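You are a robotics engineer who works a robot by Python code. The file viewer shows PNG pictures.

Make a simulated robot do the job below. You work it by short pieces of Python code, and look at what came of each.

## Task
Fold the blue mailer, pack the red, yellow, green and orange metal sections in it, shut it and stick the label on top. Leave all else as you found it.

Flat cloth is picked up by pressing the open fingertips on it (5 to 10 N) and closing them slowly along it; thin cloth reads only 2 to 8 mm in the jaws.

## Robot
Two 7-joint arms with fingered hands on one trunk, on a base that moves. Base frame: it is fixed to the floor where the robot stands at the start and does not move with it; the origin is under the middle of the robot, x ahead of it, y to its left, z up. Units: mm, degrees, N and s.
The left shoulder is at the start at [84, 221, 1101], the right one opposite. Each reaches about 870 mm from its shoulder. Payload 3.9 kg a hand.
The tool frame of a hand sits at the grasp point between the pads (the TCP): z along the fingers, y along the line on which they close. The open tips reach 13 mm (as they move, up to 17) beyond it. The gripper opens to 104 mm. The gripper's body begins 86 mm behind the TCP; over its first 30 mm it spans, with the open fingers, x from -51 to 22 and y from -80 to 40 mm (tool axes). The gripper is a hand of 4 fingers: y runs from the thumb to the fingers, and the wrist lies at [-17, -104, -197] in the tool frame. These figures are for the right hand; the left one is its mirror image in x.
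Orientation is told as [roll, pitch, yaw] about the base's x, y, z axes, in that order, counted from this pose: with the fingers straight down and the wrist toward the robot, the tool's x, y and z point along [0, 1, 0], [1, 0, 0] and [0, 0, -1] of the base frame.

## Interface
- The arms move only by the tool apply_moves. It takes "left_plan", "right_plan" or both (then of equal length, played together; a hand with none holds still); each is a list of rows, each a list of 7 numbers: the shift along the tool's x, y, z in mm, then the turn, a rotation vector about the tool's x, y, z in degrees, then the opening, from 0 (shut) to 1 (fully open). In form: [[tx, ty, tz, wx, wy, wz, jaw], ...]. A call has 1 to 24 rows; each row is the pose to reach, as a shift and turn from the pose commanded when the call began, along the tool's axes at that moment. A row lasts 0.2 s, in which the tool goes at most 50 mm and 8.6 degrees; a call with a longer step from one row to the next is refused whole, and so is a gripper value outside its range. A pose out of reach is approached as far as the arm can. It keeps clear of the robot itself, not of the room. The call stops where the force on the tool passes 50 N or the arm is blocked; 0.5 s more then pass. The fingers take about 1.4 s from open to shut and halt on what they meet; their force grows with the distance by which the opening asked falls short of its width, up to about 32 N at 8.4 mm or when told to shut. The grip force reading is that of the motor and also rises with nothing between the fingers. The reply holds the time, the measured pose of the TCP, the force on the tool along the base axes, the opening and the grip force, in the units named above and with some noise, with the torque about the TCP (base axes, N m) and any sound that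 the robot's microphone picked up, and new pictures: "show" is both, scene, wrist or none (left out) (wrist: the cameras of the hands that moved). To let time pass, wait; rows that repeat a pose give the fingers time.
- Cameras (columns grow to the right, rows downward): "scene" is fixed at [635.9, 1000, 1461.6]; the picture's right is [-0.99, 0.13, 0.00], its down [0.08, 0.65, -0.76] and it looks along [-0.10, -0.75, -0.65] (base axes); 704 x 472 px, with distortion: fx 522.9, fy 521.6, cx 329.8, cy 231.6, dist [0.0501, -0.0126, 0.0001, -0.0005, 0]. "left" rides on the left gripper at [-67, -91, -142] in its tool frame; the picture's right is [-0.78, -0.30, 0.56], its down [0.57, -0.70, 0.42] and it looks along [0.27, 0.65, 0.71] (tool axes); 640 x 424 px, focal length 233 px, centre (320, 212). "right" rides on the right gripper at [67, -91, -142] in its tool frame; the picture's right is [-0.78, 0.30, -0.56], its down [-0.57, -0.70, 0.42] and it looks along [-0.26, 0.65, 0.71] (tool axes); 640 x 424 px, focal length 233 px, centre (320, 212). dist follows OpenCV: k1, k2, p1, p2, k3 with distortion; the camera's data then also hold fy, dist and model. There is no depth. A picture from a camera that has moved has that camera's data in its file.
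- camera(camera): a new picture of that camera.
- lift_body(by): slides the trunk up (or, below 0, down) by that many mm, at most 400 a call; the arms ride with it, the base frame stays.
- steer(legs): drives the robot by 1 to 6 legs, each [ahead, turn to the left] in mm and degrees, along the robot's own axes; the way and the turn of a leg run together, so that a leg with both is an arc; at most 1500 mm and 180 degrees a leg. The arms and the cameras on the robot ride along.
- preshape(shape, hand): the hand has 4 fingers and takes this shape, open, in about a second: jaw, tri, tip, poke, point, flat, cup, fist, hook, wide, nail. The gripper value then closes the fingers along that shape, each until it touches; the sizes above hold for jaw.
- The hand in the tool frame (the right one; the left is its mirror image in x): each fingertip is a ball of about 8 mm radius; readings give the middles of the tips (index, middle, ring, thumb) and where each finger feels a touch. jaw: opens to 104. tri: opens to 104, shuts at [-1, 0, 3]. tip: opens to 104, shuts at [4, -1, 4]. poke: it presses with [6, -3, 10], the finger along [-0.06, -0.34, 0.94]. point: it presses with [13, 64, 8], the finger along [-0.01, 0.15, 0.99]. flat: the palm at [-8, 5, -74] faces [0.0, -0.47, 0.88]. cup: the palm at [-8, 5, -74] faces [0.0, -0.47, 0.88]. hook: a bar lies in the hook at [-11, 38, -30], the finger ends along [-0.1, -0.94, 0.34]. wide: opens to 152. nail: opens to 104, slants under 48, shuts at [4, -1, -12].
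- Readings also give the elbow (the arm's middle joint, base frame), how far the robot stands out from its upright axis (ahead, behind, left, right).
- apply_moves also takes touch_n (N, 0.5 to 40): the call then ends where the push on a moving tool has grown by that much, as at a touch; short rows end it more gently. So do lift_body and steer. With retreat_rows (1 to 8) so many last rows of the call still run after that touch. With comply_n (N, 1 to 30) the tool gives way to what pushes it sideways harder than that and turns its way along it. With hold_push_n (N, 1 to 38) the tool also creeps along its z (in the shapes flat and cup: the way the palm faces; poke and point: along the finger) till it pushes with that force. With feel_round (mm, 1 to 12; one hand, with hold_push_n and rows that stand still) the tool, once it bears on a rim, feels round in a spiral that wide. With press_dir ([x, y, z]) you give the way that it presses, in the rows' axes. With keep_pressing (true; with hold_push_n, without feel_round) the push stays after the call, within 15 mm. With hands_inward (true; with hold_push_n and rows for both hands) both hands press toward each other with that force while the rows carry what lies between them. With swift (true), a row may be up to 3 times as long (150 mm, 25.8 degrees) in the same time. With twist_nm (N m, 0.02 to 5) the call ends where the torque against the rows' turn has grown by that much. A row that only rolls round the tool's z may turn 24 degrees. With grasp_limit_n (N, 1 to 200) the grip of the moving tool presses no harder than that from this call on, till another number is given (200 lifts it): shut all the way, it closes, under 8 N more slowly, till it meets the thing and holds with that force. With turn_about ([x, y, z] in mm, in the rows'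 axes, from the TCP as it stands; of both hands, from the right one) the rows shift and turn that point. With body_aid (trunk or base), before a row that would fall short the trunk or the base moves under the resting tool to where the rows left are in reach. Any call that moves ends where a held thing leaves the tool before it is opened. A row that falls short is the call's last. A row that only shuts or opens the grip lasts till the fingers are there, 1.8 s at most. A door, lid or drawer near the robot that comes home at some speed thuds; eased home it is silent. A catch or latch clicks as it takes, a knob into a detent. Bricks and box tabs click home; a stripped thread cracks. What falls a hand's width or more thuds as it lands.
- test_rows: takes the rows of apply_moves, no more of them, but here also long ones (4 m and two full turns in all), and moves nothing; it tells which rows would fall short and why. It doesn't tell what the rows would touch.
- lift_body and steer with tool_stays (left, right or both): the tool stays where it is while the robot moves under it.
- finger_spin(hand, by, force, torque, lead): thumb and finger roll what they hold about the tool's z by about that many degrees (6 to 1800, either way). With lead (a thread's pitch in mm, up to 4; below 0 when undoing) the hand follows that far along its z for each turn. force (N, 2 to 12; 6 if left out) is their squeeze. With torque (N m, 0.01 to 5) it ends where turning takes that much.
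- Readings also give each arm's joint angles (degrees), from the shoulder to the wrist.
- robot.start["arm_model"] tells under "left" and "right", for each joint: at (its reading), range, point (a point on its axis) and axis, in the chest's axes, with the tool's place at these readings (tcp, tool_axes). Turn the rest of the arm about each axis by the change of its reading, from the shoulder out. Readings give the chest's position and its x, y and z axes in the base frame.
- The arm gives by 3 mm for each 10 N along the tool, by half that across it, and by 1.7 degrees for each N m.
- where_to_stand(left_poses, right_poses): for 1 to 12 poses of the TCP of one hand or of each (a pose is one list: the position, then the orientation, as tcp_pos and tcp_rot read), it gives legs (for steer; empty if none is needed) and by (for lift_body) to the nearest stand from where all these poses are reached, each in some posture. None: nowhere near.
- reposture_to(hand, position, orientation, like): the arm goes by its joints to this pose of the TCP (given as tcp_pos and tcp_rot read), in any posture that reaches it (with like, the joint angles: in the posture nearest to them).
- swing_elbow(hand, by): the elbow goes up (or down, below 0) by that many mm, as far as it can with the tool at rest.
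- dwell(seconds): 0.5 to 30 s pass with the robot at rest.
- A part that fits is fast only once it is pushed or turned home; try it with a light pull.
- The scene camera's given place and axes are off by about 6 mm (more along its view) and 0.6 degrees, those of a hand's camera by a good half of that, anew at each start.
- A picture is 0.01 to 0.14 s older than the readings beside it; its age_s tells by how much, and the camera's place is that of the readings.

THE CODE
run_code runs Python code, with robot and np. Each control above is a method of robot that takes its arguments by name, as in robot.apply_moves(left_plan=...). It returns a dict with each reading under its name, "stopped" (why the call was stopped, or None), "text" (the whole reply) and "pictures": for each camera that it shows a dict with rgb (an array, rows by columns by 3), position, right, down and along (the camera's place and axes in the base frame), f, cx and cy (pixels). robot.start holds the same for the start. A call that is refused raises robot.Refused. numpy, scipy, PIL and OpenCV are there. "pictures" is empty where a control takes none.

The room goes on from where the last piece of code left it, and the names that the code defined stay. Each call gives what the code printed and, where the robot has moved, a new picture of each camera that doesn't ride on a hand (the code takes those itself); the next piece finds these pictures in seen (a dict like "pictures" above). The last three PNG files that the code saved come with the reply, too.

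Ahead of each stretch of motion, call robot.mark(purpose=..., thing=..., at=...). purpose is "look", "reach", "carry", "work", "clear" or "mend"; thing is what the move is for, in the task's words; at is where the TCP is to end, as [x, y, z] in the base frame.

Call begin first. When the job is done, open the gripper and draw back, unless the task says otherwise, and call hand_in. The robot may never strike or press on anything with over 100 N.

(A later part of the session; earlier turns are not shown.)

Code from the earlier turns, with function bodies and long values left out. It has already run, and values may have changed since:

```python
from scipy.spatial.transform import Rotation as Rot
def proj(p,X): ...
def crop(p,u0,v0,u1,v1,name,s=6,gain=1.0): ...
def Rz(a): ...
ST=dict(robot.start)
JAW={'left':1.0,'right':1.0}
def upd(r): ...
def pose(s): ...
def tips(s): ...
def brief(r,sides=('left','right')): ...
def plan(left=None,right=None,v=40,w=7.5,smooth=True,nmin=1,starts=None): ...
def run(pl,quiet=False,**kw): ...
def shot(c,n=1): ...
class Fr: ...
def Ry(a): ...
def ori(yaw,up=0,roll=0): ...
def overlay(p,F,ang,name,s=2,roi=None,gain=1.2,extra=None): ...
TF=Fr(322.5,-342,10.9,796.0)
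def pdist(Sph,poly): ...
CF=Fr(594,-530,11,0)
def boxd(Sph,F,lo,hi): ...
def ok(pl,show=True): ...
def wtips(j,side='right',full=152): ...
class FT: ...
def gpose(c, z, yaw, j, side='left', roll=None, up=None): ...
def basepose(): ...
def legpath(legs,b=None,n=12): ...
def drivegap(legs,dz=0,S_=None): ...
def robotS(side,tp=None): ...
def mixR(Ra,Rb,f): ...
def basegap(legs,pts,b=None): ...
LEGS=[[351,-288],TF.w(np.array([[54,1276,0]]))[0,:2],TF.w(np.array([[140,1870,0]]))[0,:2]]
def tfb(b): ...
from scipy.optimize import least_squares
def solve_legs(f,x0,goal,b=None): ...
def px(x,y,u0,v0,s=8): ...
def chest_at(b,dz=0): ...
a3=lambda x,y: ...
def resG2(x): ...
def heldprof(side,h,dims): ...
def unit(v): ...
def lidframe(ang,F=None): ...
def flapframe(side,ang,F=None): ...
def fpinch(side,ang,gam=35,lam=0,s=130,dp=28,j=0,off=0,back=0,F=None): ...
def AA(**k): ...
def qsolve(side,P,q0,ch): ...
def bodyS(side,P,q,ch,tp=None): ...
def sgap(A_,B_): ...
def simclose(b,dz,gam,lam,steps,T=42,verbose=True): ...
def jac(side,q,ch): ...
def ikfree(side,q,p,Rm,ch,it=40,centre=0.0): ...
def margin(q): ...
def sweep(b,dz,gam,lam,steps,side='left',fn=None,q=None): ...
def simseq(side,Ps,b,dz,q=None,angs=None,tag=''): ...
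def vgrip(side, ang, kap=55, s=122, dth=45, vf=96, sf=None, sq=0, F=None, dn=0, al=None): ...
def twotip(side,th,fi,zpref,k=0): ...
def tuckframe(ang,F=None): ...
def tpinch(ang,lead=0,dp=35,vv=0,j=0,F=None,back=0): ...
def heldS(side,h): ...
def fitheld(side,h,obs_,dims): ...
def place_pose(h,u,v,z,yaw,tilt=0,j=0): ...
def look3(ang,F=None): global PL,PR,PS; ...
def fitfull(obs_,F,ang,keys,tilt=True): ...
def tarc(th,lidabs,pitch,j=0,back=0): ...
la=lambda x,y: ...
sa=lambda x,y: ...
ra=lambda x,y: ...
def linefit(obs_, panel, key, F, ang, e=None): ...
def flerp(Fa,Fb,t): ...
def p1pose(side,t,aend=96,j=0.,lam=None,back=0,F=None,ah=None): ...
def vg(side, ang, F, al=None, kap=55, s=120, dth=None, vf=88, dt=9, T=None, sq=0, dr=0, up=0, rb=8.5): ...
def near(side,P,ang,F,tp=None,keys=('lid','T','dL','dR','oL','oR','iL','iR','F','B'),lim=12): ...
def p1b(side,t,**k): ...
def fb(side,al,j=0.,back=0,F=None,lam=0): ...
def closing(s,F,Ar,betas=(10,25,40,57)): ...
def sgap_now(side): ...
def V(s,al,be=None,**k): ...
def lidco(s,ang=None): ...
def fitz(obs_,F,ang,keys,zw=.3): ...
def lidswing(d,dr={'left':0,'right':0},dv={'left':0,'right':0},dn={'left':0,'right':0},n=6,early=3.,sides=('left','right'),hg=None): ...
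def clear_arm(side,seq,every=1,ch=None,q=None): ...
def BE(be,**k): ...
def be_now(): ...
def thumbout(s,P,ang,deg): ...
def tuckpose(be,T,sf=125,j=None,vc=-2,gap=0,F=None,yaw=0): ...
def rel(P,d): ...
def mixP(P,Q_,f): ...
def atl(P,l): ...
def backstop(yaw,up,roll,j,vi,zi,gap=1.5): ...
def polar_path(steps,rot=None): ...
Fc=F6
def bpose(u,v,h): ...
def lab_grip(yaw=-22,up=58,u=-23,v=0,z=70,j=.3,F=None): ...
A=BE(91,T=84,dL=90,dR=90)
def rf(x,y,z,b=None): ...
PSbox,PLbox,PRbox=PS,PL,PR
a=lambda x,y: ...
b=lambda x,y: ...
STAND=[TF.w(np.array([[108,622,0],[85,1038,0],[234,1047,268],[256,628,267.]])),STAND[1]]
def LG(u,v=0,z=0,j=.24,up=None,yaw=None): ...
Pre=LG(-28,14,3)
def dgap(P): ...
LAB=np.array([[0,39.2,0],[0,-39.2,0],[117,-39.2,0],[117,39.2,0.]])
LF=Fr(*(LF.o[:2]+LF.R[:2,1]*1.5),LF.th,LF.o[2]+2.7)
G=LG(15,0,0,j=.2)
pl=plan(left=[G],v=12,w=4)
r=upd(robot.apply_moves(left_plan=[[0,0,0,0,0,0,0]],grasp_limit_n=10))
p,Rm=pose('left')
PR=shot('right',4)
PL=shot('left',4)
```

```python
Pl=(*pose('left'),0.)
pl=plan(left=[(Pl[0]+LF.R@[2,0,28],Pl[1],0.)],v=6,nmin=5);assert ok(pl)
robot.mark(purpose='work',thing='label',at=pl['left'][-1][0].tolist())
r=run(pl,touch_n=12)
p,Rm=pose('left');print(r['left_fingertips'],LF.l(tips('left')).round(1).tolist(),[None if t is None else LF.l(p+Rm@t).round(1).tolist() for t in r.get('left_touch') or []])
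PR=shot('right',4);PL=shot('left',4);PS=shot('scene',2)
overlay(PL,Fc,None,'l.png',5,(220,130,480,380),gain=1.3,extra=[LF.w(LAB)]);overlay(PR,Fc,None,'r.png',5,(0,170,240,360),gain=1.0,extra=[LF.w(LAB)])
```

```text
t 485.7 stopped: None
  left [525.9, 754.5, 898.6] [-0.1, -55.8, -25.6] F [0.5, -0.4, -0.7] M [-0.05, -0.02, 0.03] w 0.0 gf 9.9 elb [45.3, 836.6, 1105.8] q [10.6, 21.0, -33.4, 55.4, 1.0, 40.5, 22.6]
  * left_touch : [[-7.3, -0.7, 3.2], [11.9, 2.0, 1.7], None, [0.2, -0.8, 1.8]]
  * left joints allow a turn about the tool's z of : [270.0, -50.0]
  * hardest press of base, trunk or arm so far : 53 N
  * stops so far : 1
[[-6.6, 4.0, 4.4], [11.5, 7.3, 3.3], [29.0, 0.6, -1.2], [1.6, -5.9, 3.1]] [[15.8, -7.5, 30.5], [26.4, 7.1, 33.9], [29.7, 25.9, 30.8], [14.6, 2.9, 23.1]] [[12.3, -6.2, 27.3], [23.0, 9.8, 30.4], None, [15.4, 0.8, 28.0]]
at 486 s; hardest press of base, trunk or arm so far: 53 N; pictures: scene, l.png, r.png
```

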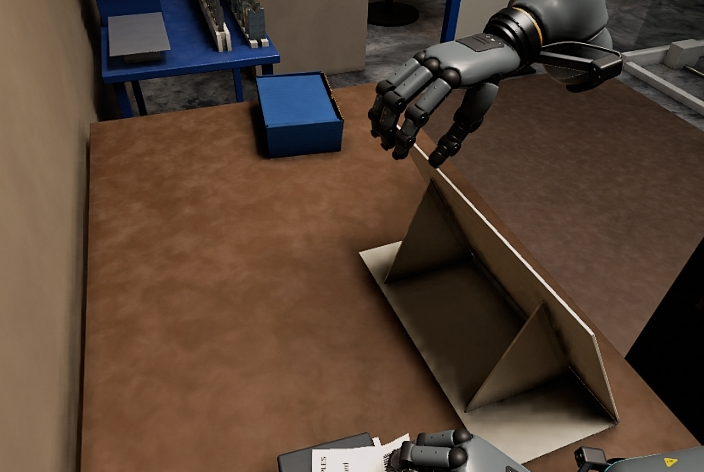

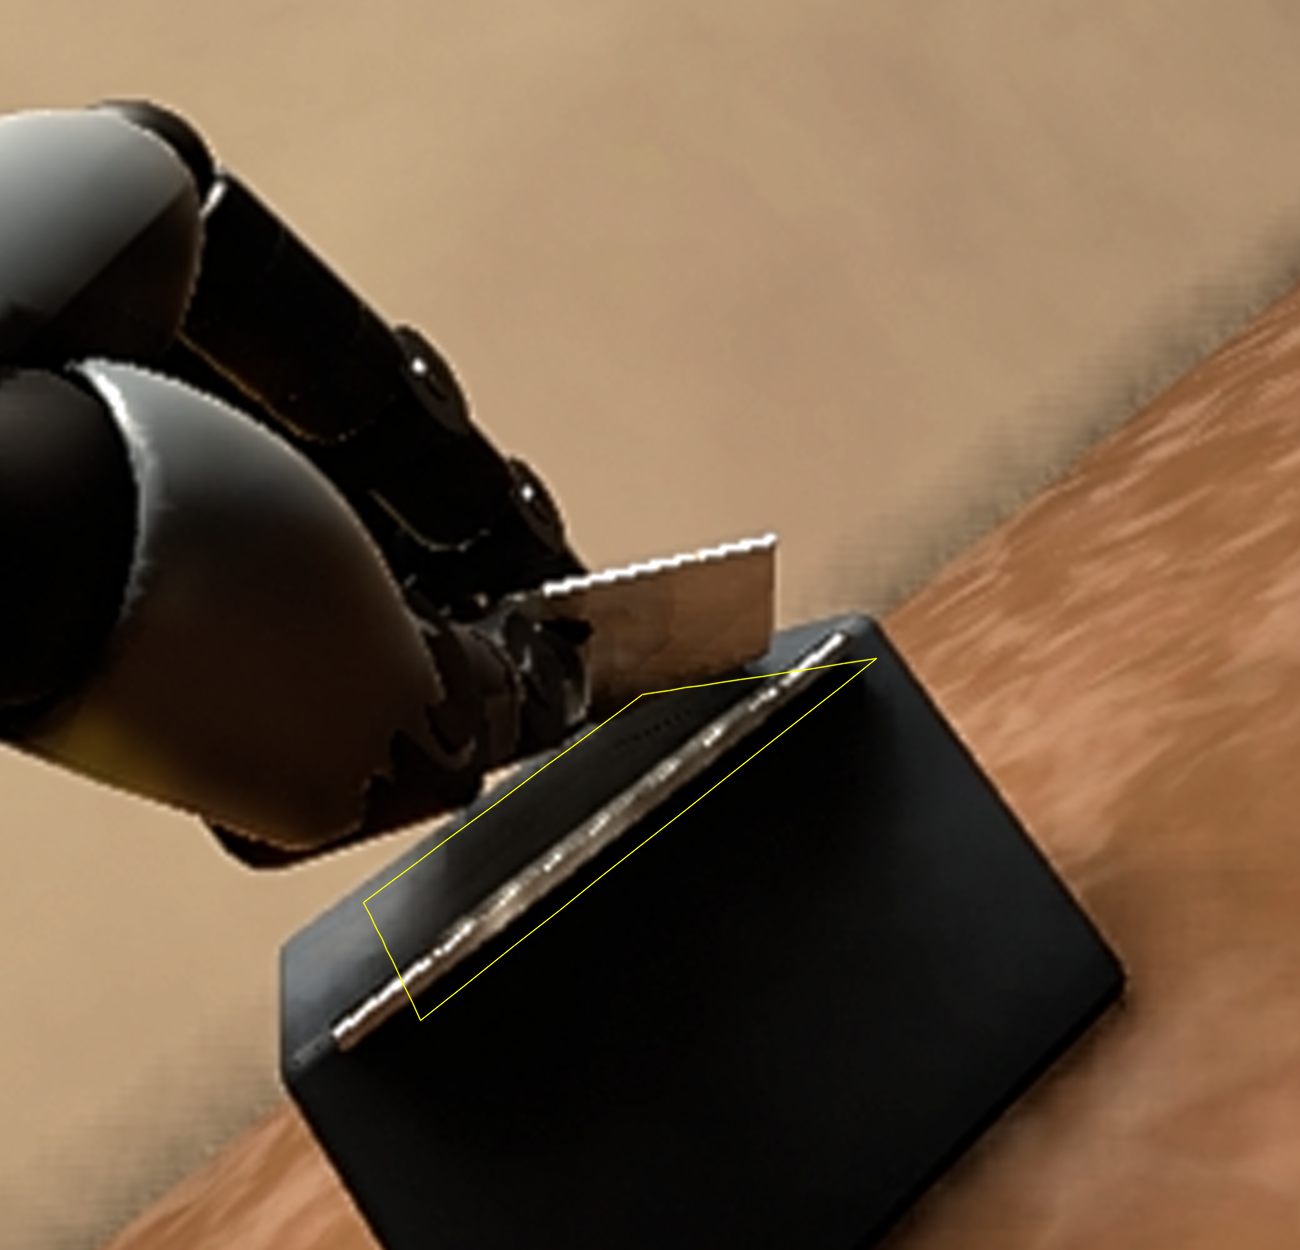

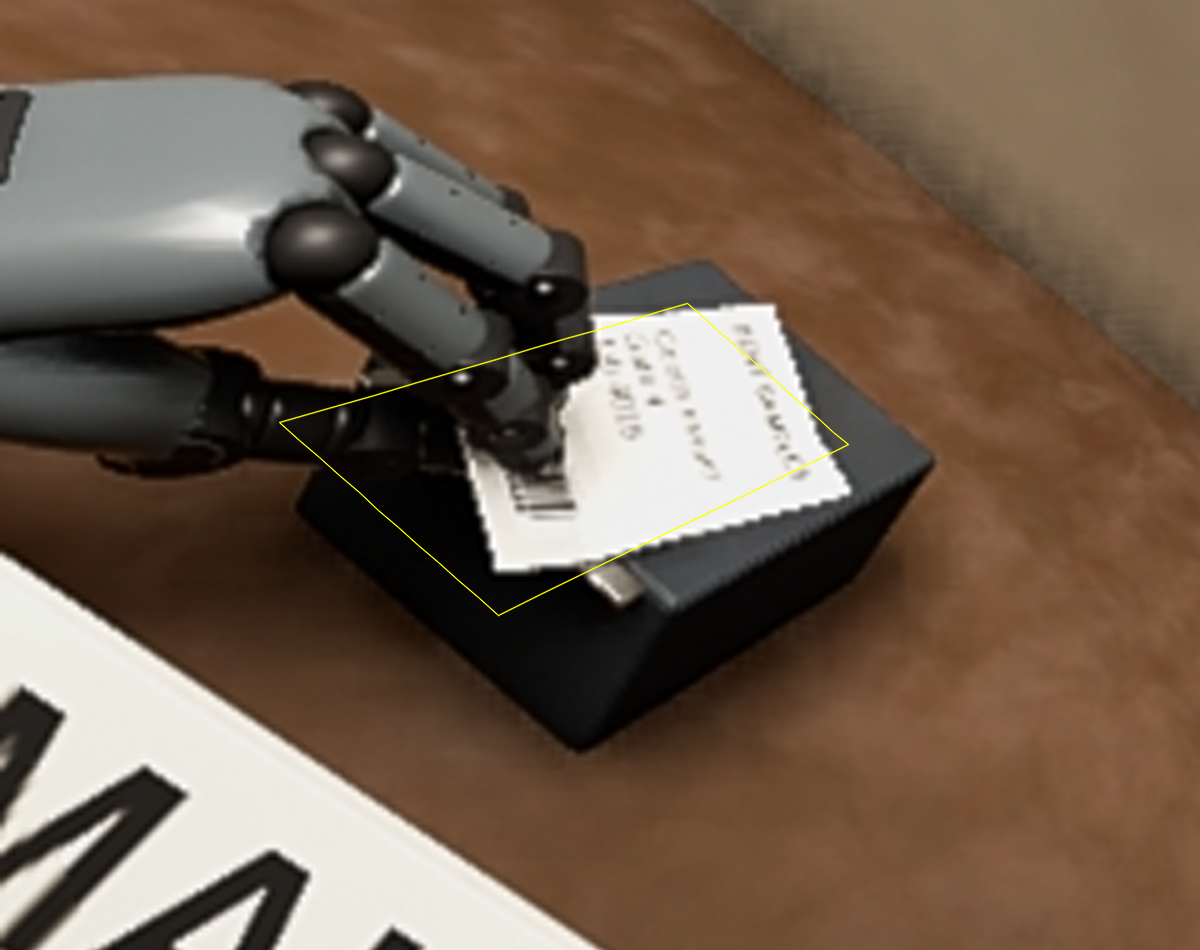

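```python
hd=basepose()[2];Pl=(*pose('left'),0.)
TL=(rf(500,235,1165),ori(hd-32,58,0),0.)
wl=[(Pl[0]+LF.R@[-3,6,60],Pl[1],0.),((Pl[0]+TL[0])/2+LF.R@[10,15,10],mixR(Pl[1],TL[1],.5),0.),TL]
pl=plan(left=wl,v=28,w=6);print(len(pl['left']));assert ok(pl)
o,q=clear_arm('left',pl['left'],1);print(o,q.round())
print([round(float(min(pdist(np.array([[*(P[0]+P[1]@[0,-10,50]),70.]]),S_).min() for S_ in STAND))) for P in pl['left']])
assert min(x[1] for x in o)>45
robot.mark(purpose='carry',thing='label',at=TL[0].tolist())
r=run(pl);print(r['left_fingertips'])
PR=shot('right',4);PL=shot('left',4);PS=shot('scene',4)
overlay(PL,Fc,None,'l.png',5,(220,130,480,380),gain=1.2);overlay(PR,Fc,None,'r.png',2,None,gain=1.0);crop(PS,440,250,704,472,'s.png',4)
```

```text
15
[(0, 60, 59, 44, 0), (1, 58, 68, 45, 0), (2, 50, 85, 47, 0), (3, 41, 109, 50, 0), (4, 37, 130, 52, 0), (5, 42, 147, 55, 0), (6, 54, 161, 55, 0), (7, 69, 177, 50, 0), (8, 83, 196, 44, 0), (9, 98, 215, 39, 0), (10, 105, 235, 34, 0), (11, 112, 255, 30, 0), (12, 120, 275, 25, 0), (13, 128, 291, 22, 0), (14, 132, 298, 20, 0)] [-26.  49.  -7. 124.  -3.  15.  43.]
[101, 105, 113, 126, 139, 143, 126, 110, 93, 80, 69, 62, 59, 60, 61]
Traceback (most recent call last):
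  File "code309", line 8, in <module>
    assert min(x[1] for x in o)>45
           ^^^^^^^^^^^^^^^^^^^^^^^
AssertionError
at 486 s; hardest press of base, trunk or arm so far: 53 N; pictures: scene
```

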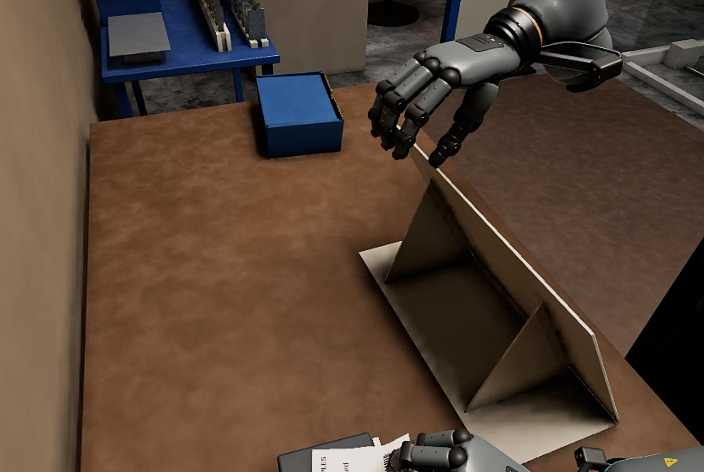

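```python
TL=(rf(500,250,1165),ori(hd-32,58,0),0.)
wl=[(Pl[0]+LF.R@[0,22,50],Pl[1],0.),((Pl[0]+TL[0])/2+LF.R@[10,35,10],mixR(Pl[1],TL[1],.5),0.),TL]
pl=plan(left=wl,v=28,w=6);assert ok(pl)
o,q=clear_arm('left',pl['left'],1);print([x[1] for x in o],q.round())
assert min(x[1] for x in o)>45
robot.mark(purpose='carry',thing='label',at=TL[0].tolist())
r=run(pl);print(r['left_fingertips'])
PR=shot('right',4);PL=shot('left',4);PS=shot('scene',4)
overlay(PL,Fc,None,'l.png',5,(220,130,480,380),gain=1.2);overlay(PR,Fc,None,'r.png',2,None,gain=1.0);crop(PS,440,250,704,472,'s.png',4)
```

```text
[60, 60, 58, 57, 61, 69, 81, 94, 105, 116, 123, 126, 132, 138, 142] [-27.  51.  -6. 122.  -2.  17.  44.]
t 488.9 stopped: None
  left [393.6, 841.3, 1164.0] [0.3, -58.3, -22.1] F [-0.3, 0.5, 0.7] M [0.03, 0.02, 0.0] w 0.0 gf 10.1 elb [-153.5, 935.2, 1198.7] q [-27.2, 49.7, -6.1, 122.2, -1.7, 17.7, 42.7]
  * left_touch : [[-6.4, -0.8, 3.1], [11.8, 1.2, 1.1], None, [-0.3, -1.1, 2.9]]
  * left joints allow a turn about the tool's z of : [260.0, -80.0]
  * hardest press of base, trunk or arm so far : 53 N
  * stops so far : 1
[[-6.6, 4.0, 4.4], [11.5, 7.3, 3.3], [30.1, 2.2, -0.9], [-0.6, -6.3, 2.1]]
at 489 s; hardest press of base, trunk or arm so far: 53 N; pictures: scene, l.png, r.png, s.png
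```

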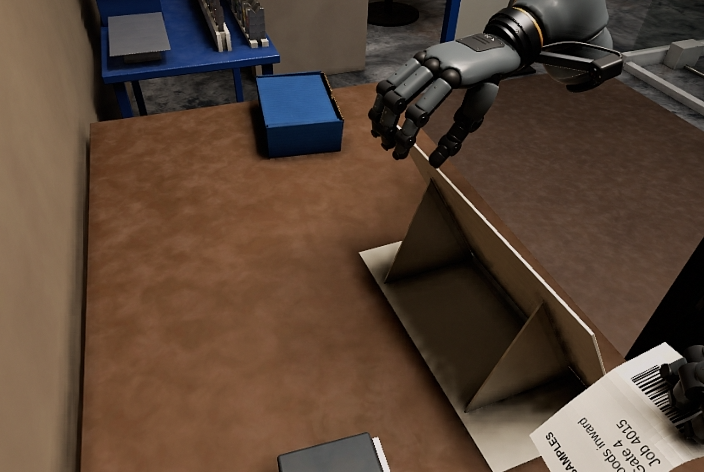

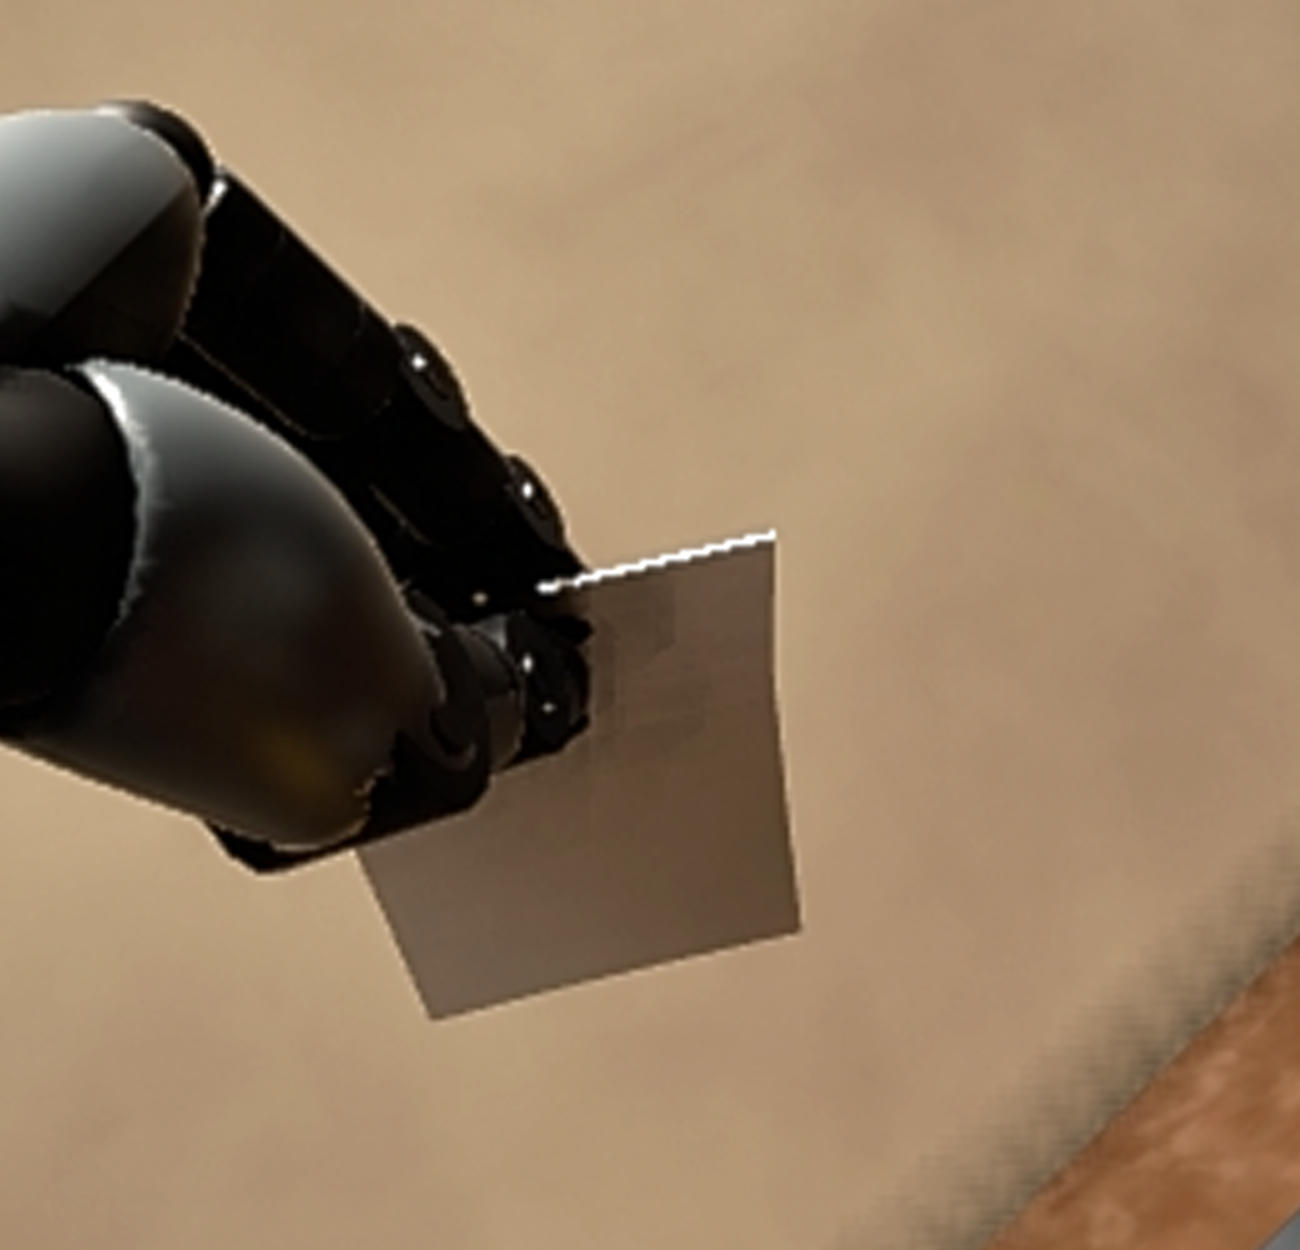

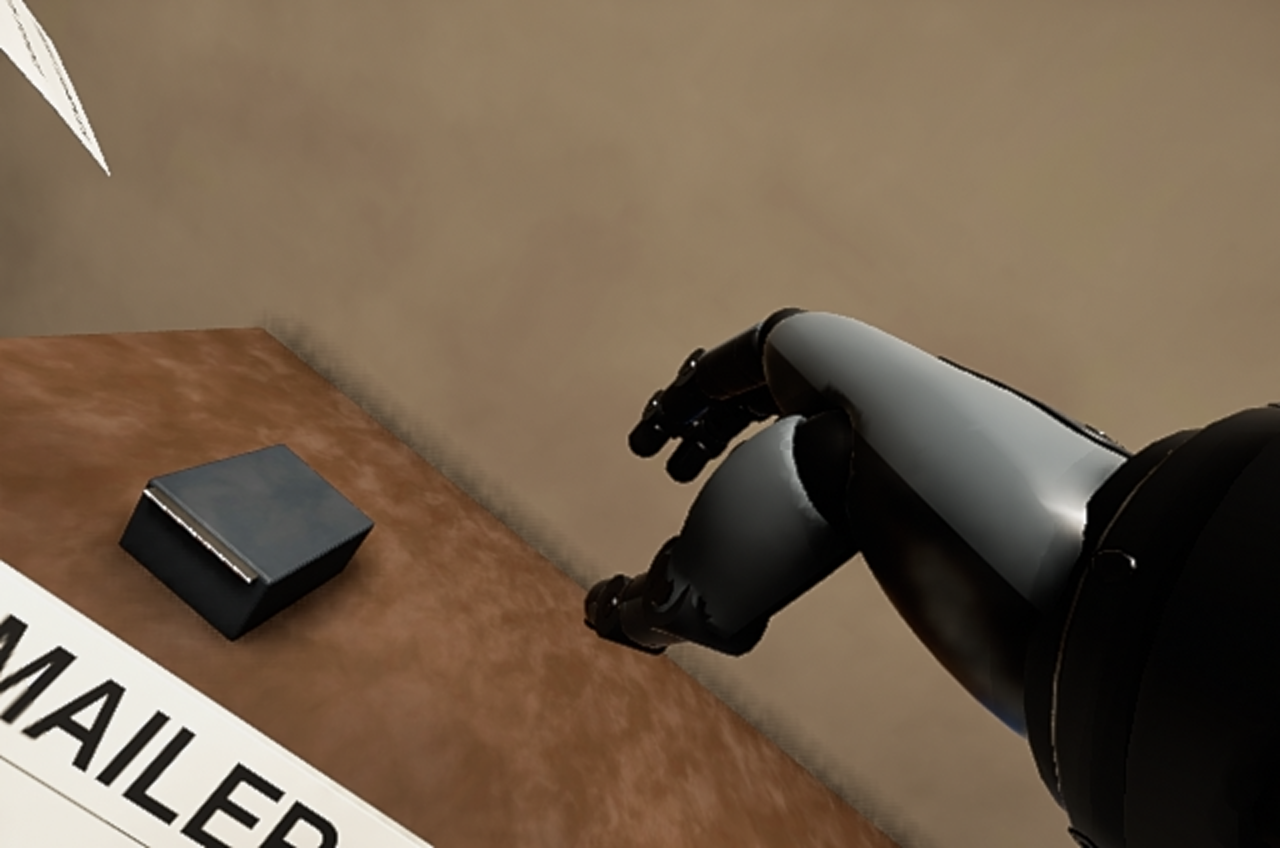

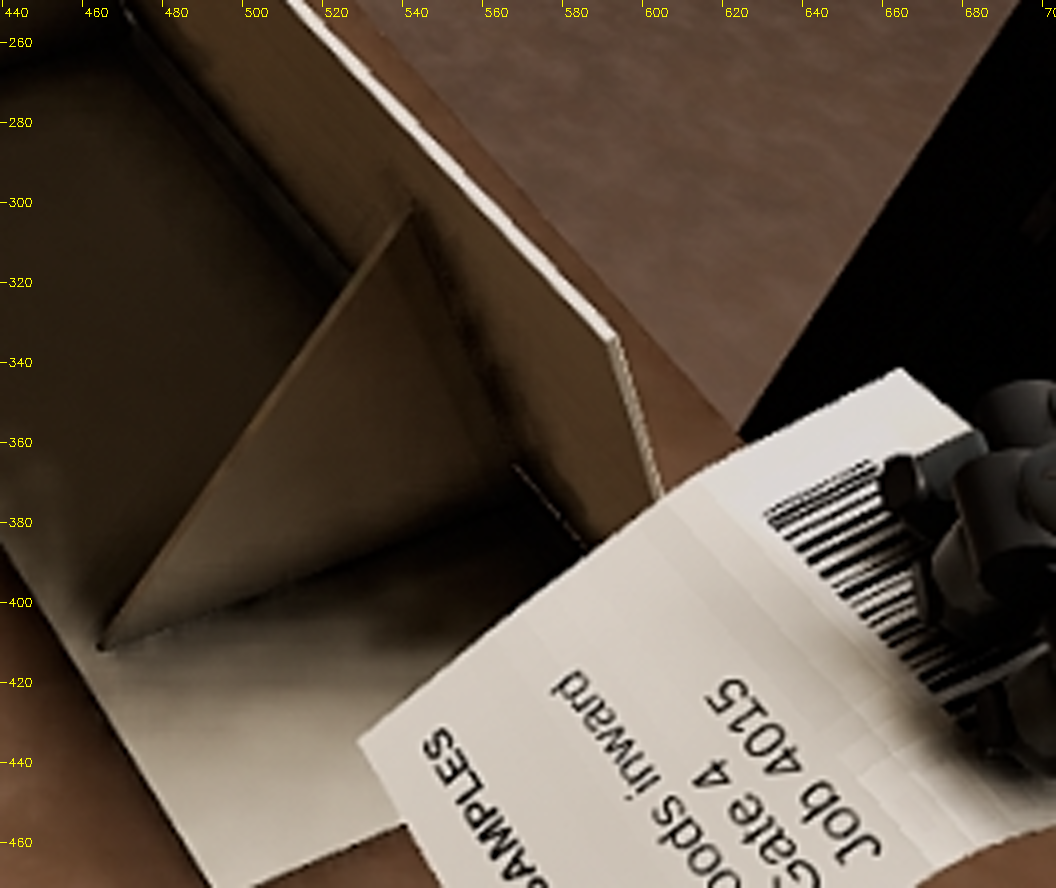

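```python
LW,LL=78.5,117.5
def labpts(x,P,segs=(1/3,1/3,1/3)):
    # x: origin of front-edge middle (tool), rotvec (tool), hinge angles ; label axes: u along, v left, z printed side
    Rl=Rot.from_rotvec(x[3:6],degrees=True).as_matrix()@np.array([[0,1,0],[0,0,1],[1,0,0.]])
    c=np.zeros(3);a=0;C=[c]
    for k,f in enumerate(segs):
        if k: a+=np.radians(x[5+k])
        c=c+LL*f*np.array([np.cos(a),0,-np.sin(a)]);C.append(c)
    C=np.array(C);W=lambda Q:(Q@Rl.T+x[:3])@P[1].T+P[0]
    return W(C+[0,LW/2,0]),W(C-[0,LW/2,0])
def dline(p,a,b,uv): P0,P1=proj(p,np.array([a,b]));d=unit(P1-P0);return d[0]*(uv[1]-P0[1])-d[1]*(uv[0]-P0[0])
a=lambda x,y:np.array(px(x,y,220,130,5));s_=lambda x,y:np.array(px(x,y,440,250,4))
Pl=(*pose('left'),0.)
def res(x):
    L,R_=labpts(x,Pl);o=[]
    for p,X,uv,w in[(PL,R_[0],a(773,535),1),(PL,R_[3],a(802,930),1),(PL,L[3],a(432,1021),1),(PS,R_[0],s_(900,368)+x[8:10],.4),(PS,R_[3],s_(357,740)+x[8:10],.4),(PS,R_[1],s_(700,472)+x[8:10],.2)]: o+=list(w*(proj(p,X)[0]-uv))
    o+=[dline(PL,R_[0],L[0],a(540,590)),dline(PL,L[2],L[3],a(357,850)),dline(PL,R_[0],R_[1],a(772,640)),dline(PL,R_[1],R_[2],a(780,740)),.4*dline(PS,R_[3],L[3],s_(445,888)+x[8:10]),.4*dline(PS,R_[0],L[0],s_(975,432)+x[8:10]),.4*dline(PS,R_[1],R_[2],s_(590,550)+x[8:10]),.4*dline(PS,L[0],L[1],s_(1040,830)+x[8:10])]
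    n=np.cross(L[1]-L[0],L[0]-R_[0]);n=unit(n);o+=[(Pl[0]+Pl[1]@[0,-.8,2.5]-L[0])@n]
    return np.r_[o,.06*x[8:10]]
f=least_squares(res,[0,0,-12,0,25,0,15,10,0,0]);XL=f.x;print(XL.round(1),f.fun.round(1))
L,R_=labpts(XL,Pl);print('L',(L-Pl[0]).round(1).tolist());print('R',(R_-Pl[0]).round(1).tolist());print('right cam',proj(PR,np.array([L[3],R_[3]])).round(1))
for k in range(3): d=(L[k+1]-L[k]);print('seg',k,'slope %.1f yaw %.1f'%(np.degrees(np.arcsin(d[2]/np.linalg.norm(d))),np.degrees(np.arctan2(d[1],d[0]))))
d=L[0]-R_[0];print('edge roll %.1f yaw %.1f'%(np.degrees(np.arcsin(d[2]/LW)),np.degrees(np.arctan2(d[1],d[0]))-90))
polys=[np.array([L[k],L[k+1],R_[k+1],R_[k]]) for k in range(3)]
overlay(PL,Fc,None,'l.png',5,(220,130,480,380),gain=1.2,extra=polys);overlay(PS,Fc,None,'s.png',5,(500,320,704,472),gain=1.,extra=polys)
```

```text
[ -6.6   1.1 -10.8   8.5  26.2   5.   -3.8  19.  -11.3  -7.4] [-0.6 -0.3  0.1 -0.3 -0.6  0.4  0.5 -0.1 -0.1  0.1  0.2  0.9  0.4  0.3  0.8 -0.2 -0.6  0.4  0.1 -0.7 -0.  -0.7 -0.4]
L [[-8.6, 34.1, 19.6], [23.0, 40.3, -2.7], [56.0, 45.8, -23.0], [80.4, 54.8, -52.3]]
R [[-12.3, -39.9, -6.4], [19.3, -33.7, -28.7], [52.3, -28.2, -49.0], [76.7, -19.2, -78.2]]
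right cam [[29.3 21.9]
 [59.  88.9]]
seg 0 slope -34.7 yaw 11.2
seg 1 slope -31.2 yaw 9.4
seg 2 slope -48.3 yaw 20.3
edge roll 19.3 yaw -2.9
at 489 s; hardest press of base, trunk or arm so far: 53 N; pictures: l.png, s.png
```

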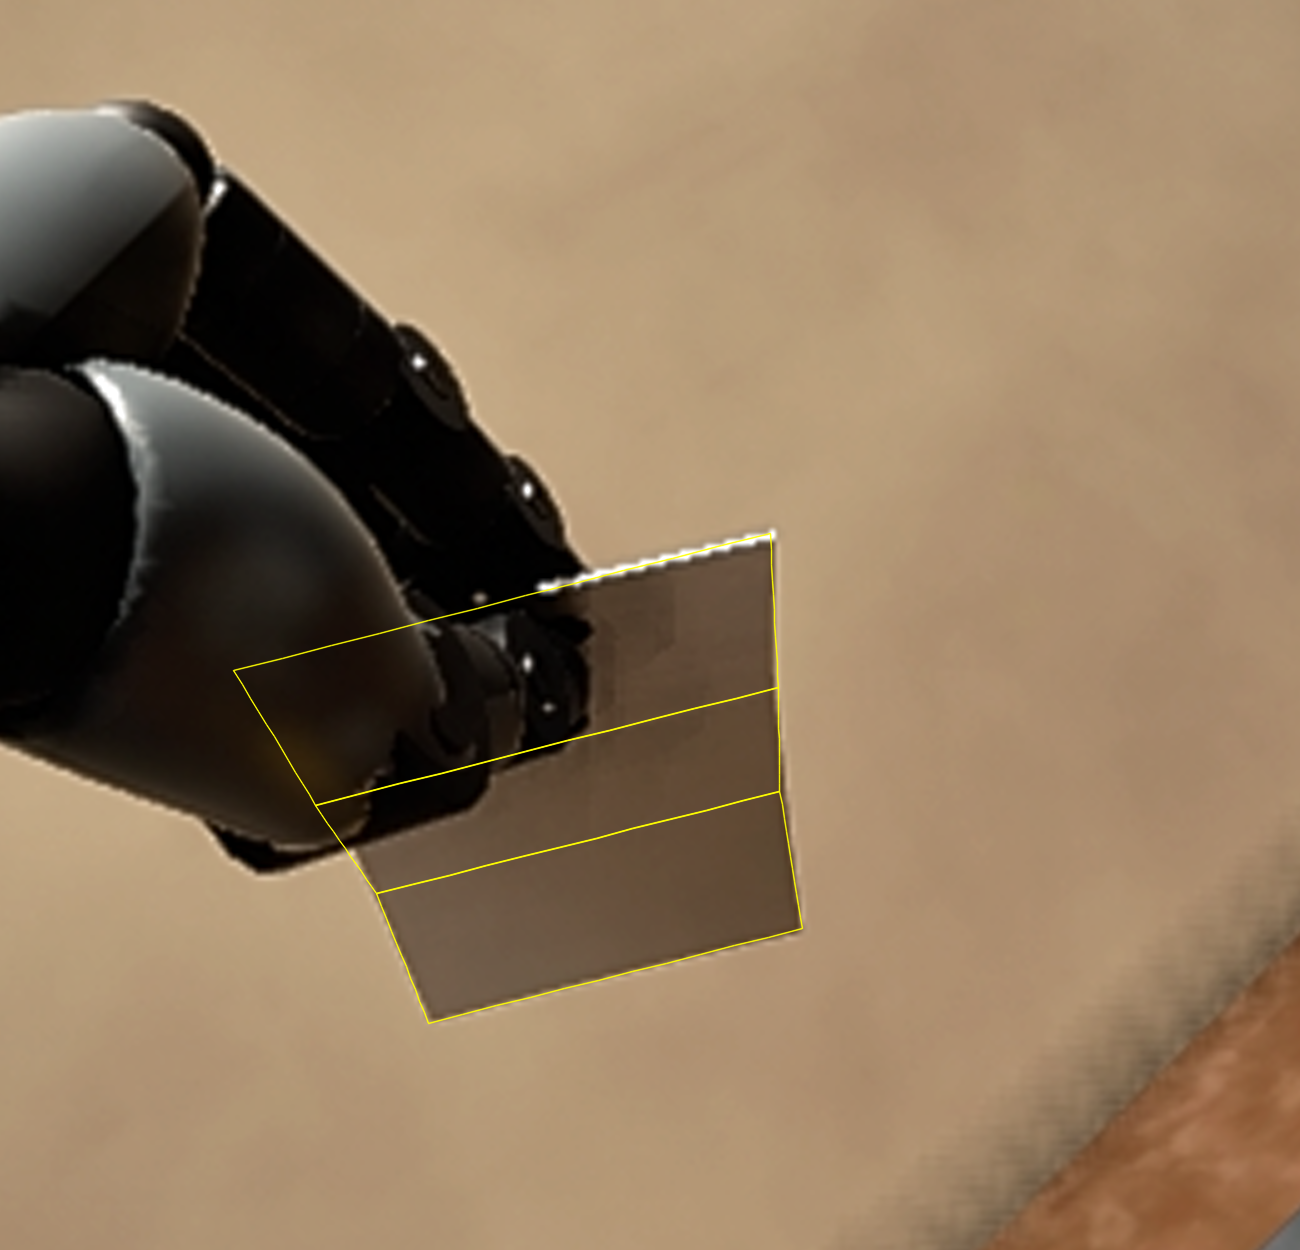

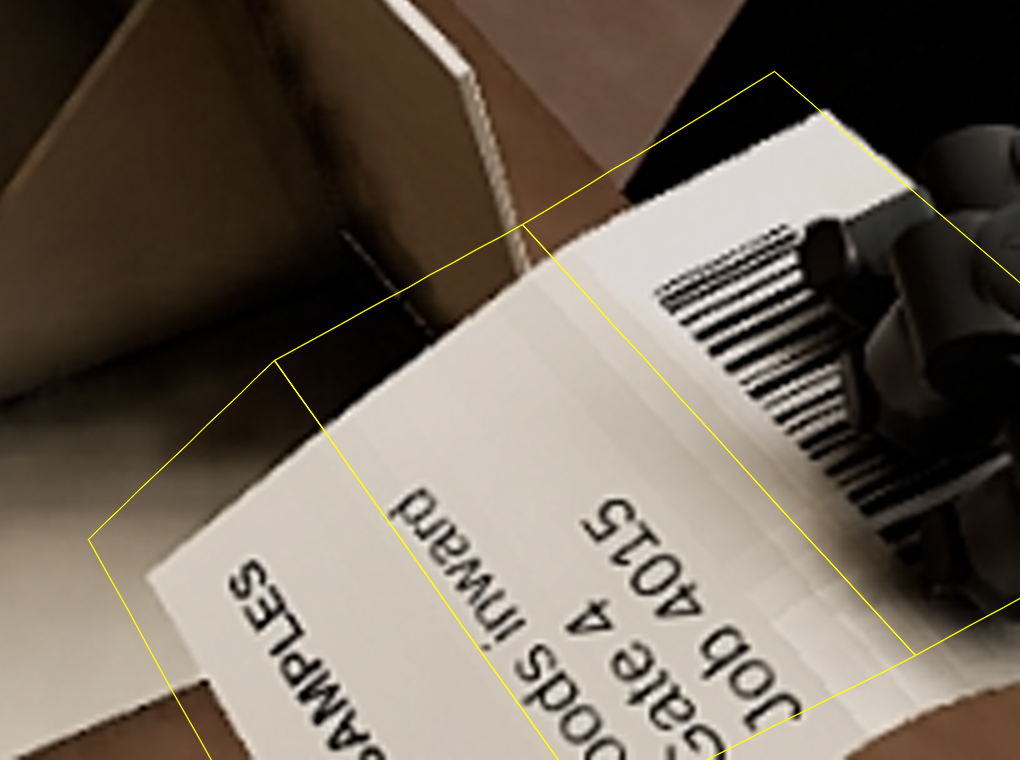

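```python
f=least_squares(lambda x:np.r_[res(x),.5*(x[7]-x[6]/4),.3*(x[6]-12)],XL);XL=f.x;print(XL.round(1),f.fun.round(1))
L,R_=labpts(XL,Pl);print('L',(L-Pl[0]).round(1).tolist());print('R',(R_-Pl[0]).round(1).tolist());print('right cam',proj(PR,np.array([L[3],R_[3]])).round(1))
def lay_pose(X,F,slope0,far,segs=(1/3,1/3,1/3)):
    # hand pose with the label's width along F's v, first segment sloping down by slope0, middle of the far edge at far (F coordinates)
    L,R_=labpts(X,(np.zeros(3),np.eye(3),0),segs);u=unit(L[1]-L[0]);v=unit(L[0]-R_[0]);M=np.c_[u,v,np.cross(u,v)]
    Rm=F.R@Ry(slope0)@M.T;return (F.w(np.array(far,float))-Rm@((L[-1]+R_[-1])/2),Rm,0.)
obs=[(PSbox,(-83,126,-1.5),*px(805,805,240,50,8)),(PSbox,(83,126,-1.5),*px(232,858,240,50,8)),(PRbox,(86,126,79),*px(155,527,0,0,2)),(PRbox,(86,-126,79),*px(445,750,0,0,2)),(PLbox,(86,126,79),*px(970,708,0,0,2)),(PLbox,(86,-126,79),*px(1140,462,0,0,2))]
Fc,_=fitz(obs,Fc,A,[],zw=.1)
for sl in(15,25,35):
    P=lay_pose(XL,Fc,sl,[65,-20,78]);print(sl,Fc.l(P[0]).round(),'wrist',Fc.l(P[0]+P[1]@[17,-104,-197]).round(),near('left',P,A,Fc,tp=ST['left_fingertips'],lim=25)[:3])
P=lay_pose(XL,Fc,25,[65,-20,78])
Rp=gpose(Fc.w(np.array([45,-20,0.]))[:2],Fc.o[2]+86,Fc.th+35,.05,'right')
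for b in([55,-175,2],[10,-175,2],[-20,-190,8],[10,-230,12]):
    ch=chest_at(np.array(b,float),0);q,e,pts=qsolve('left',P,np.array([4,22,-32,57,0,44,21.]),ch);H=np.concatenate(list(bodyS('left',P,q,ch).values()))
    q2,e2,pts2=qsolve('right',Rp,np.array([25,25,-60,90,0,-60,70.]),ch);H2=np.concatenate(list(bodyS('right',Rp,q2,ch).values()))
    print(b,tfb(b),q.round(),margin(q).min().round(),round(e),'st',round(min(pdist(H,P_).min() for P_ in STAND)),'tab',round(boxd(H,TF,[0,0,-40],[760,1330,0])),'|',q2.round(),margin(q2).min().round(),round(e2),'pair',round((np.linalg.norm(H[:,None,:3]-H2[None,:,:3],axis=2)-H[:,None,3]-H2[None,:,3]).min()))
```

```text
[ -7.    0.4 -11.2   3.1  26.    5.9  11.3   3.8 -11.7  -8.6] [ 0.1 -0.4  0.3 -0.7 -0.2  0.5  0.9  0.3 -0.2  0.3 -0.1  0.4  0.7 -1.2  0.3  0.2 -0.8  0.3  0.7 -1.7 -0.8 -0.7 -0.5  0.5 -0.2]
L [[-9.6, 34.0, 19.0], [24.1, 39.1, -0.4], [53.1, 46.5, -25.6], [80.4, 54.5, -52.6]]
R [[-13.0, -40.2, -6.6], [20.7, -35.0, -26.0], [49.7, -27.7, -51.2], [77.0, -19.6, -78.1]]
right cam [[29.3 22.4]
 [59.7 89.2]]
frame [ 568.8 -131.3    3.8   -4.1] {}
[[1.6, 0.4], [1.2, 1.6], [0.2, -0.1], [2.1, -0.4], [-0.4, -0.1], [0.7, 0.2]]
15 [-29. -19. 122.] wrist [-221.   71.   49.] [(4, 'thumb', 'F'), (7, 'thumb', 'T'), (7, 'thumb', 'lid')]
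25 [-20. -19. 137.] wrist [-221.   71.   99.] []
35 [ -9. -19. 151.] wrist [-213.   71.  149.] []
[55, -175, 2] [-231.1  214.6   -8.9] [-16.  -7. -28.  72.   3.  47.   1.] 16.0 0 st 311 tab 43 | [ 38.  30. -70.  85.  29. -40.  37.] 53.0 0 pair 10
[10, -175, 2] [-275.3  223.1   -8.9] [ -8.  -8. -25.  66.   5.  46.   1.] 15.0 0 st 311 tab 43 | [ 43.  26. -70.  75.  38. -37.  31.] 49.0 0 pair 10
[-20, -190, 8] [-307.6  214.    -2.9] [  2.  -9. -27.  56.   7.  47.   3.] 14.0 0 st 311 tab 43 | [ 43.  29. -67.  72.  40. -36.  31.] 52.0 0 pair 10
[10, -230, 12] [-285.7  169.1    1.1] [ -2.  -4. -31.  61.   4.  46.   7.] 19.0 0 st 311 tab 44 | [ 38.  31. -65.  79.  29. -39.  40.] 54.0 0 pair 10
at 489 s; hardest press of base, trunk or arm so far: 53 N; pictures: none, as the robot has not moved
```

```python
print(CF.o,CF.th)
for yaw in(60,75,88):
  Rp=gpose(Fc.w(np.array([46,-20,0.]))[:2],Fc.o[2]+86,Fc.th+yaw,.25,'right')
  for b in([15,-225,2],[35,-225,5],[35,-215,0]):
    ch=chest_at(np.array(b,float),0);q,e,pts=qsolve('left',P,np.array([4,22,-32,57,0,44,21.]),ch);Hd=bodyS('left',P,q,ch);H=np.concatenate(list(Hd.values()))
    q2,e2,pts2=qsolve('right',Rp,np.array([38,30,-70,85,29,-40,37.]),ch);Hd2=bodyS('right',Rp,q2,ch)
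    w=min((round((np.linalg.norm(a_[:,None,:3]-b_[None,:,:3],axis=2)-a_[:,None,3]-b_[None,:,3]).min()),k,k2) for k,a_ in Hd.items() for k2,b_ in Hd2.items())
    print(yaw,b,q.round(),margin(q).min().round(),round(e),'|',q2.round(),margin(q2).min().round(),round(e2),w,Fc.l(Rp[0]+wtips(.25)@Rp[1].T).round().tolist() if b[0]==15 else '')
labS=np.c_[np.r_[L,R_,(L+R_)/2],np.full(12,8.)]
S_=np.r_[robotS('left'),robotS('right'),labS]
goal=tfb([20,-220,2]);print(goal)
for f,x0 in[(lambda x:[[-150,91.1],[x[0],0],[x[1],x[2]]],[-600,100,-99]),(lambda x:[[-230,91.1],[x[0],0],[x[1],x[2]]],[-600,150,-99]),(lambda x:[[-200,-10],[60,-78.9],[x[0],0],[x[1],x[2]]],[500,150,81])]:
    legs=solve_legs(f,x0,goal);print(legs,drivegap(legs,S_=S_),basegap(legs,LEGS+[CF.o[:2]]),[tfb(b).tolist() for b in legpath(legs)[::12]])
```

```text
[ 594. -530.    0.] 11
60 [15, -225, 2] [-10.  -2. -24.  70.   5.  46.   6.] 21.0 0 | [ 56.  20. -78.  63.  76. -33. -12.] 43.0 0 (25, 'index', 'thumb') [[46.0, 11.0, 87.0], [64.0, 1.0, 84.0], [82.0, -9.0, 87.0], [27.0, -40.0, 87.0]]
60 [35, -225, 5] [-11.  -2. -27.  71.   4.  46.   6.] 21.0 0 | [ 52.  28. -79.  74.  67. -32.  -1.] 51.0 0 (25, 'index', 'thumb') 
60 [35, -215, 0] [-14.  -2. -24.  74.   4.  46.   5.] 21.0 0 | [ 55.  22. -79.  69.  72. -33.  -8.] 45.0 0 (25, 'index', 'thumb') 
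75 [15, -225, 2] [-10.  -2. -24.  70.   5.  46.   6.] 21.0 0 | [ 58.  15. -73.  51.  95. -42. -44.] 38.0 0 (32, 'ring', 'index') [[38.0, 10.0, 87.0], [58.0, 5.0, 84.0], [78.0, -1.0, 87.0], [33.0, -44.0, 87.0]]
75 [35, -225, 5] [-11.  -2. -27.  71.   4.  46.   6.] 21.0 0 | [ 56.  25. -77.  66.  90. -38. -33.] 48.0 0 (32, 'ring', 'index') 
75 [35, -215, 0] [-14.  -2. -24.  74.   4.  46.   5.] 21.0 0 | [ 58.  17. -75.  59.  93. -41. -40.] 40.0 0 (32, 'ring', 'index') 
88 [15, -225, 2] [-10.  -2. -24.  70.   5.  46.   6.] 21.0 0 | [ 62.   4. -66.  30. 103. -55. -70.] 27.0 0 (23, 'ring', 'index') [[32.0, 7.0, 87.0], [52.0, 7.0, 84.0], [72.0, 6.0, 87.0], [39.0, -47.0, 87.0]]
88 [35, -225, 5] [-11.  -2. -27.  71.   4.  46.   6.] 21.0 0 | [ 57.  20. -72.  56. 100. -48. -56.] 43.0 0 (23, 'ring', 'index') 
88 [35, -215, 0] [-14.  -2. -24.  74.   4.  46.   5.] 21.0 0 | [ 60.  11. -71.  45. 101. -52. -62.] 34.0 0 (23, 'ring', 'index') 
[-274.   177.    -8.9]
[[-150.0, 91.1], [-663.0, 0.0], [47.0, -98.9]] ({'stand': 53, 'box': 207, 'cart': 282, 'table': 281, 'wall': 379}, array([  19.7, -219.8,    2. ])) [ 15. 125. 706. 322.] [[-209.4, 907.7, -1.1], [-305.7, 813.3, 90.0], [-305.7, 150.3, 90.0], [-274.2, 177.2, -8.9]]
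[[-230.0, 91.1], [-657.0, 0.0], [124.0, -98.9]] ({'stand': 51, 'box': 207, 'cart': 296, 'table': 281, 'wall': 379}, array([  20., -220.,    2.])) [ 38. 129. 711. 329.] [[-209.4, 907.7, -1.1], [-357.0, 762.9, 90.0], [-357.0, 105.9, 90.0], [-274.0, 177.0, -8.9]]
[[-200.0, -10.0], [60.0, -78.9], [594.0, 0.0], [165.0, 81.1]] ({'stand': 14, 'box': 206, 'cart': 222, 'table': 281, 'wall': 379}, array([  19.7, -220.2,    2. ])) [ 91. 137. 737. 338.] [[-209.4, 907.7, -1.1], [-408.1, 928.9, -11.1], [-372.9, 886.1, -90.0], [-372.9, 292.1, -90.0], [-274.3, 176.9, -8.9]]
at 489 s; hardest press of base, trunk or arm so far: 53 N; pictures: none, as the robot has not moved
```

```python
goal=tfb([30,-212,3]);legs=solve_legs(lambda x:[[-250,91.1],[x[0],0],[x[1],x[2]]],[-650,150,-99],goal)
print(legs,drivegap(legs,S_=S_),basegap(legs,LEGS+[CF.o[:2]]),[tfb(b).tolist() for b in legpath(legs)[::12]])
sq=np.array([[238,238,0],[238,-238,0],[-238,-238,0],[-238,238,0.]])
overlay(PS,Fc,None,'s.png',3,(380,0,704,330),gain=1.8,extra=[sq@Rz(b[2]).T+[b[0],b[1],0] for b in legpath(legs)[12::3]])
```

```text
[[-250.0, 91.1], [-661.0, 0.0], [161.0, -97.9]] ({'stand': 52, 'box': 209, 'cart': 297, 'table': 281, 'wall': 379}, array([  30.1, -212.2,    3. ])) [ 39. 130. 712. 324.] [[-209.4, 907.7, -1.1], [-369.8, 750.4, 90.0], [-369.8, 89.4, 90.0], [-262.5, 182.8, -7.9]]
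at 489 s; hardest press of base, trunk or arm so far: 53 N; pictures: s.png
```

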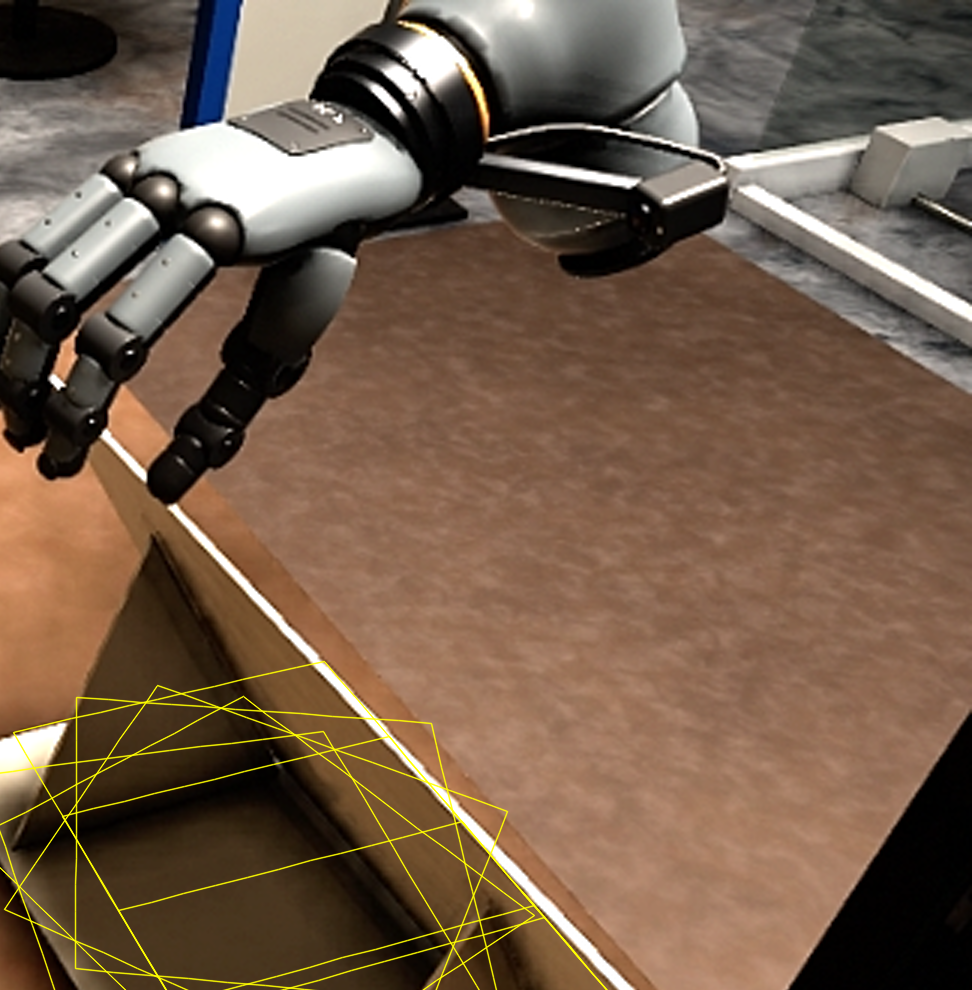

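```python
bend=legpath(legs)[-1]
robot.mark(purpose='carry',thing='label',at=rf(500,250,1165,bend).tolist())
r=upd(robot.steer(legs=legs));brief(r);print(basepose(),tfb(basepose()))
PR=shot('right',4);PS=shot('scene',4);PL=shot('left',4)
Pl=(*pose('left'),0.);L,R_=labpts(XL,Pl);polys=[np.array([L[k],L[k+1],R_[k+1],R_[k]]) for k in range(3)]
overlay(PL,Fc,A,'l.png',2,None,gain=1.2,extra=polys);overlay(PR,Fc,A,'r.png',2,None,gain=1.2,extra=polys);overlay(PS,Fc,A,'s.png',5,(230,0,430,175),gain=1.3,extra=polys)
```

```text
t 500.4 stopped: None
  left [479.8, 46.5, 1164.5] [0.1, -58.4, -29.4] F [-0.2, -0.3, -0.4] M [-0.04, 0.02, -0.02] w 0.0 gf 10.4 elb [-45.8, 210.0, 1199.9] q [-27.2, 49.7, -6.1, 122.1, -1.6, 17.8, 42.7]
  right [528.0, -271.6, 1144.7] [-0.1, -31.4, 16.4] F [0.0, 0.2, -0.2] M [-0.03, 0.0, 0.01] w 54.0 gf 0.1 elb [181.5, -635.6, 1181.2] q [16.5, 48.0, -50.1, 130.7, -17.1, -59.4, 67.0]
  * left_touch : [[-6.2, -0.5, 3.2], [12.5, 0.2, 0.6], None, [-0.7, -2.0, 2.3]]
  * hardest press of base, trunk or arm so far : 53 N
  * stops so far : 1
  * cut short : leg 1
[  -0.8 -225.4    2.5] [-295.4  175.6   -8.4]
at 500 s; hardest press of base, trunk or arm so far: 53 N; pictures: scene, l.png, r.png, s.png
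```

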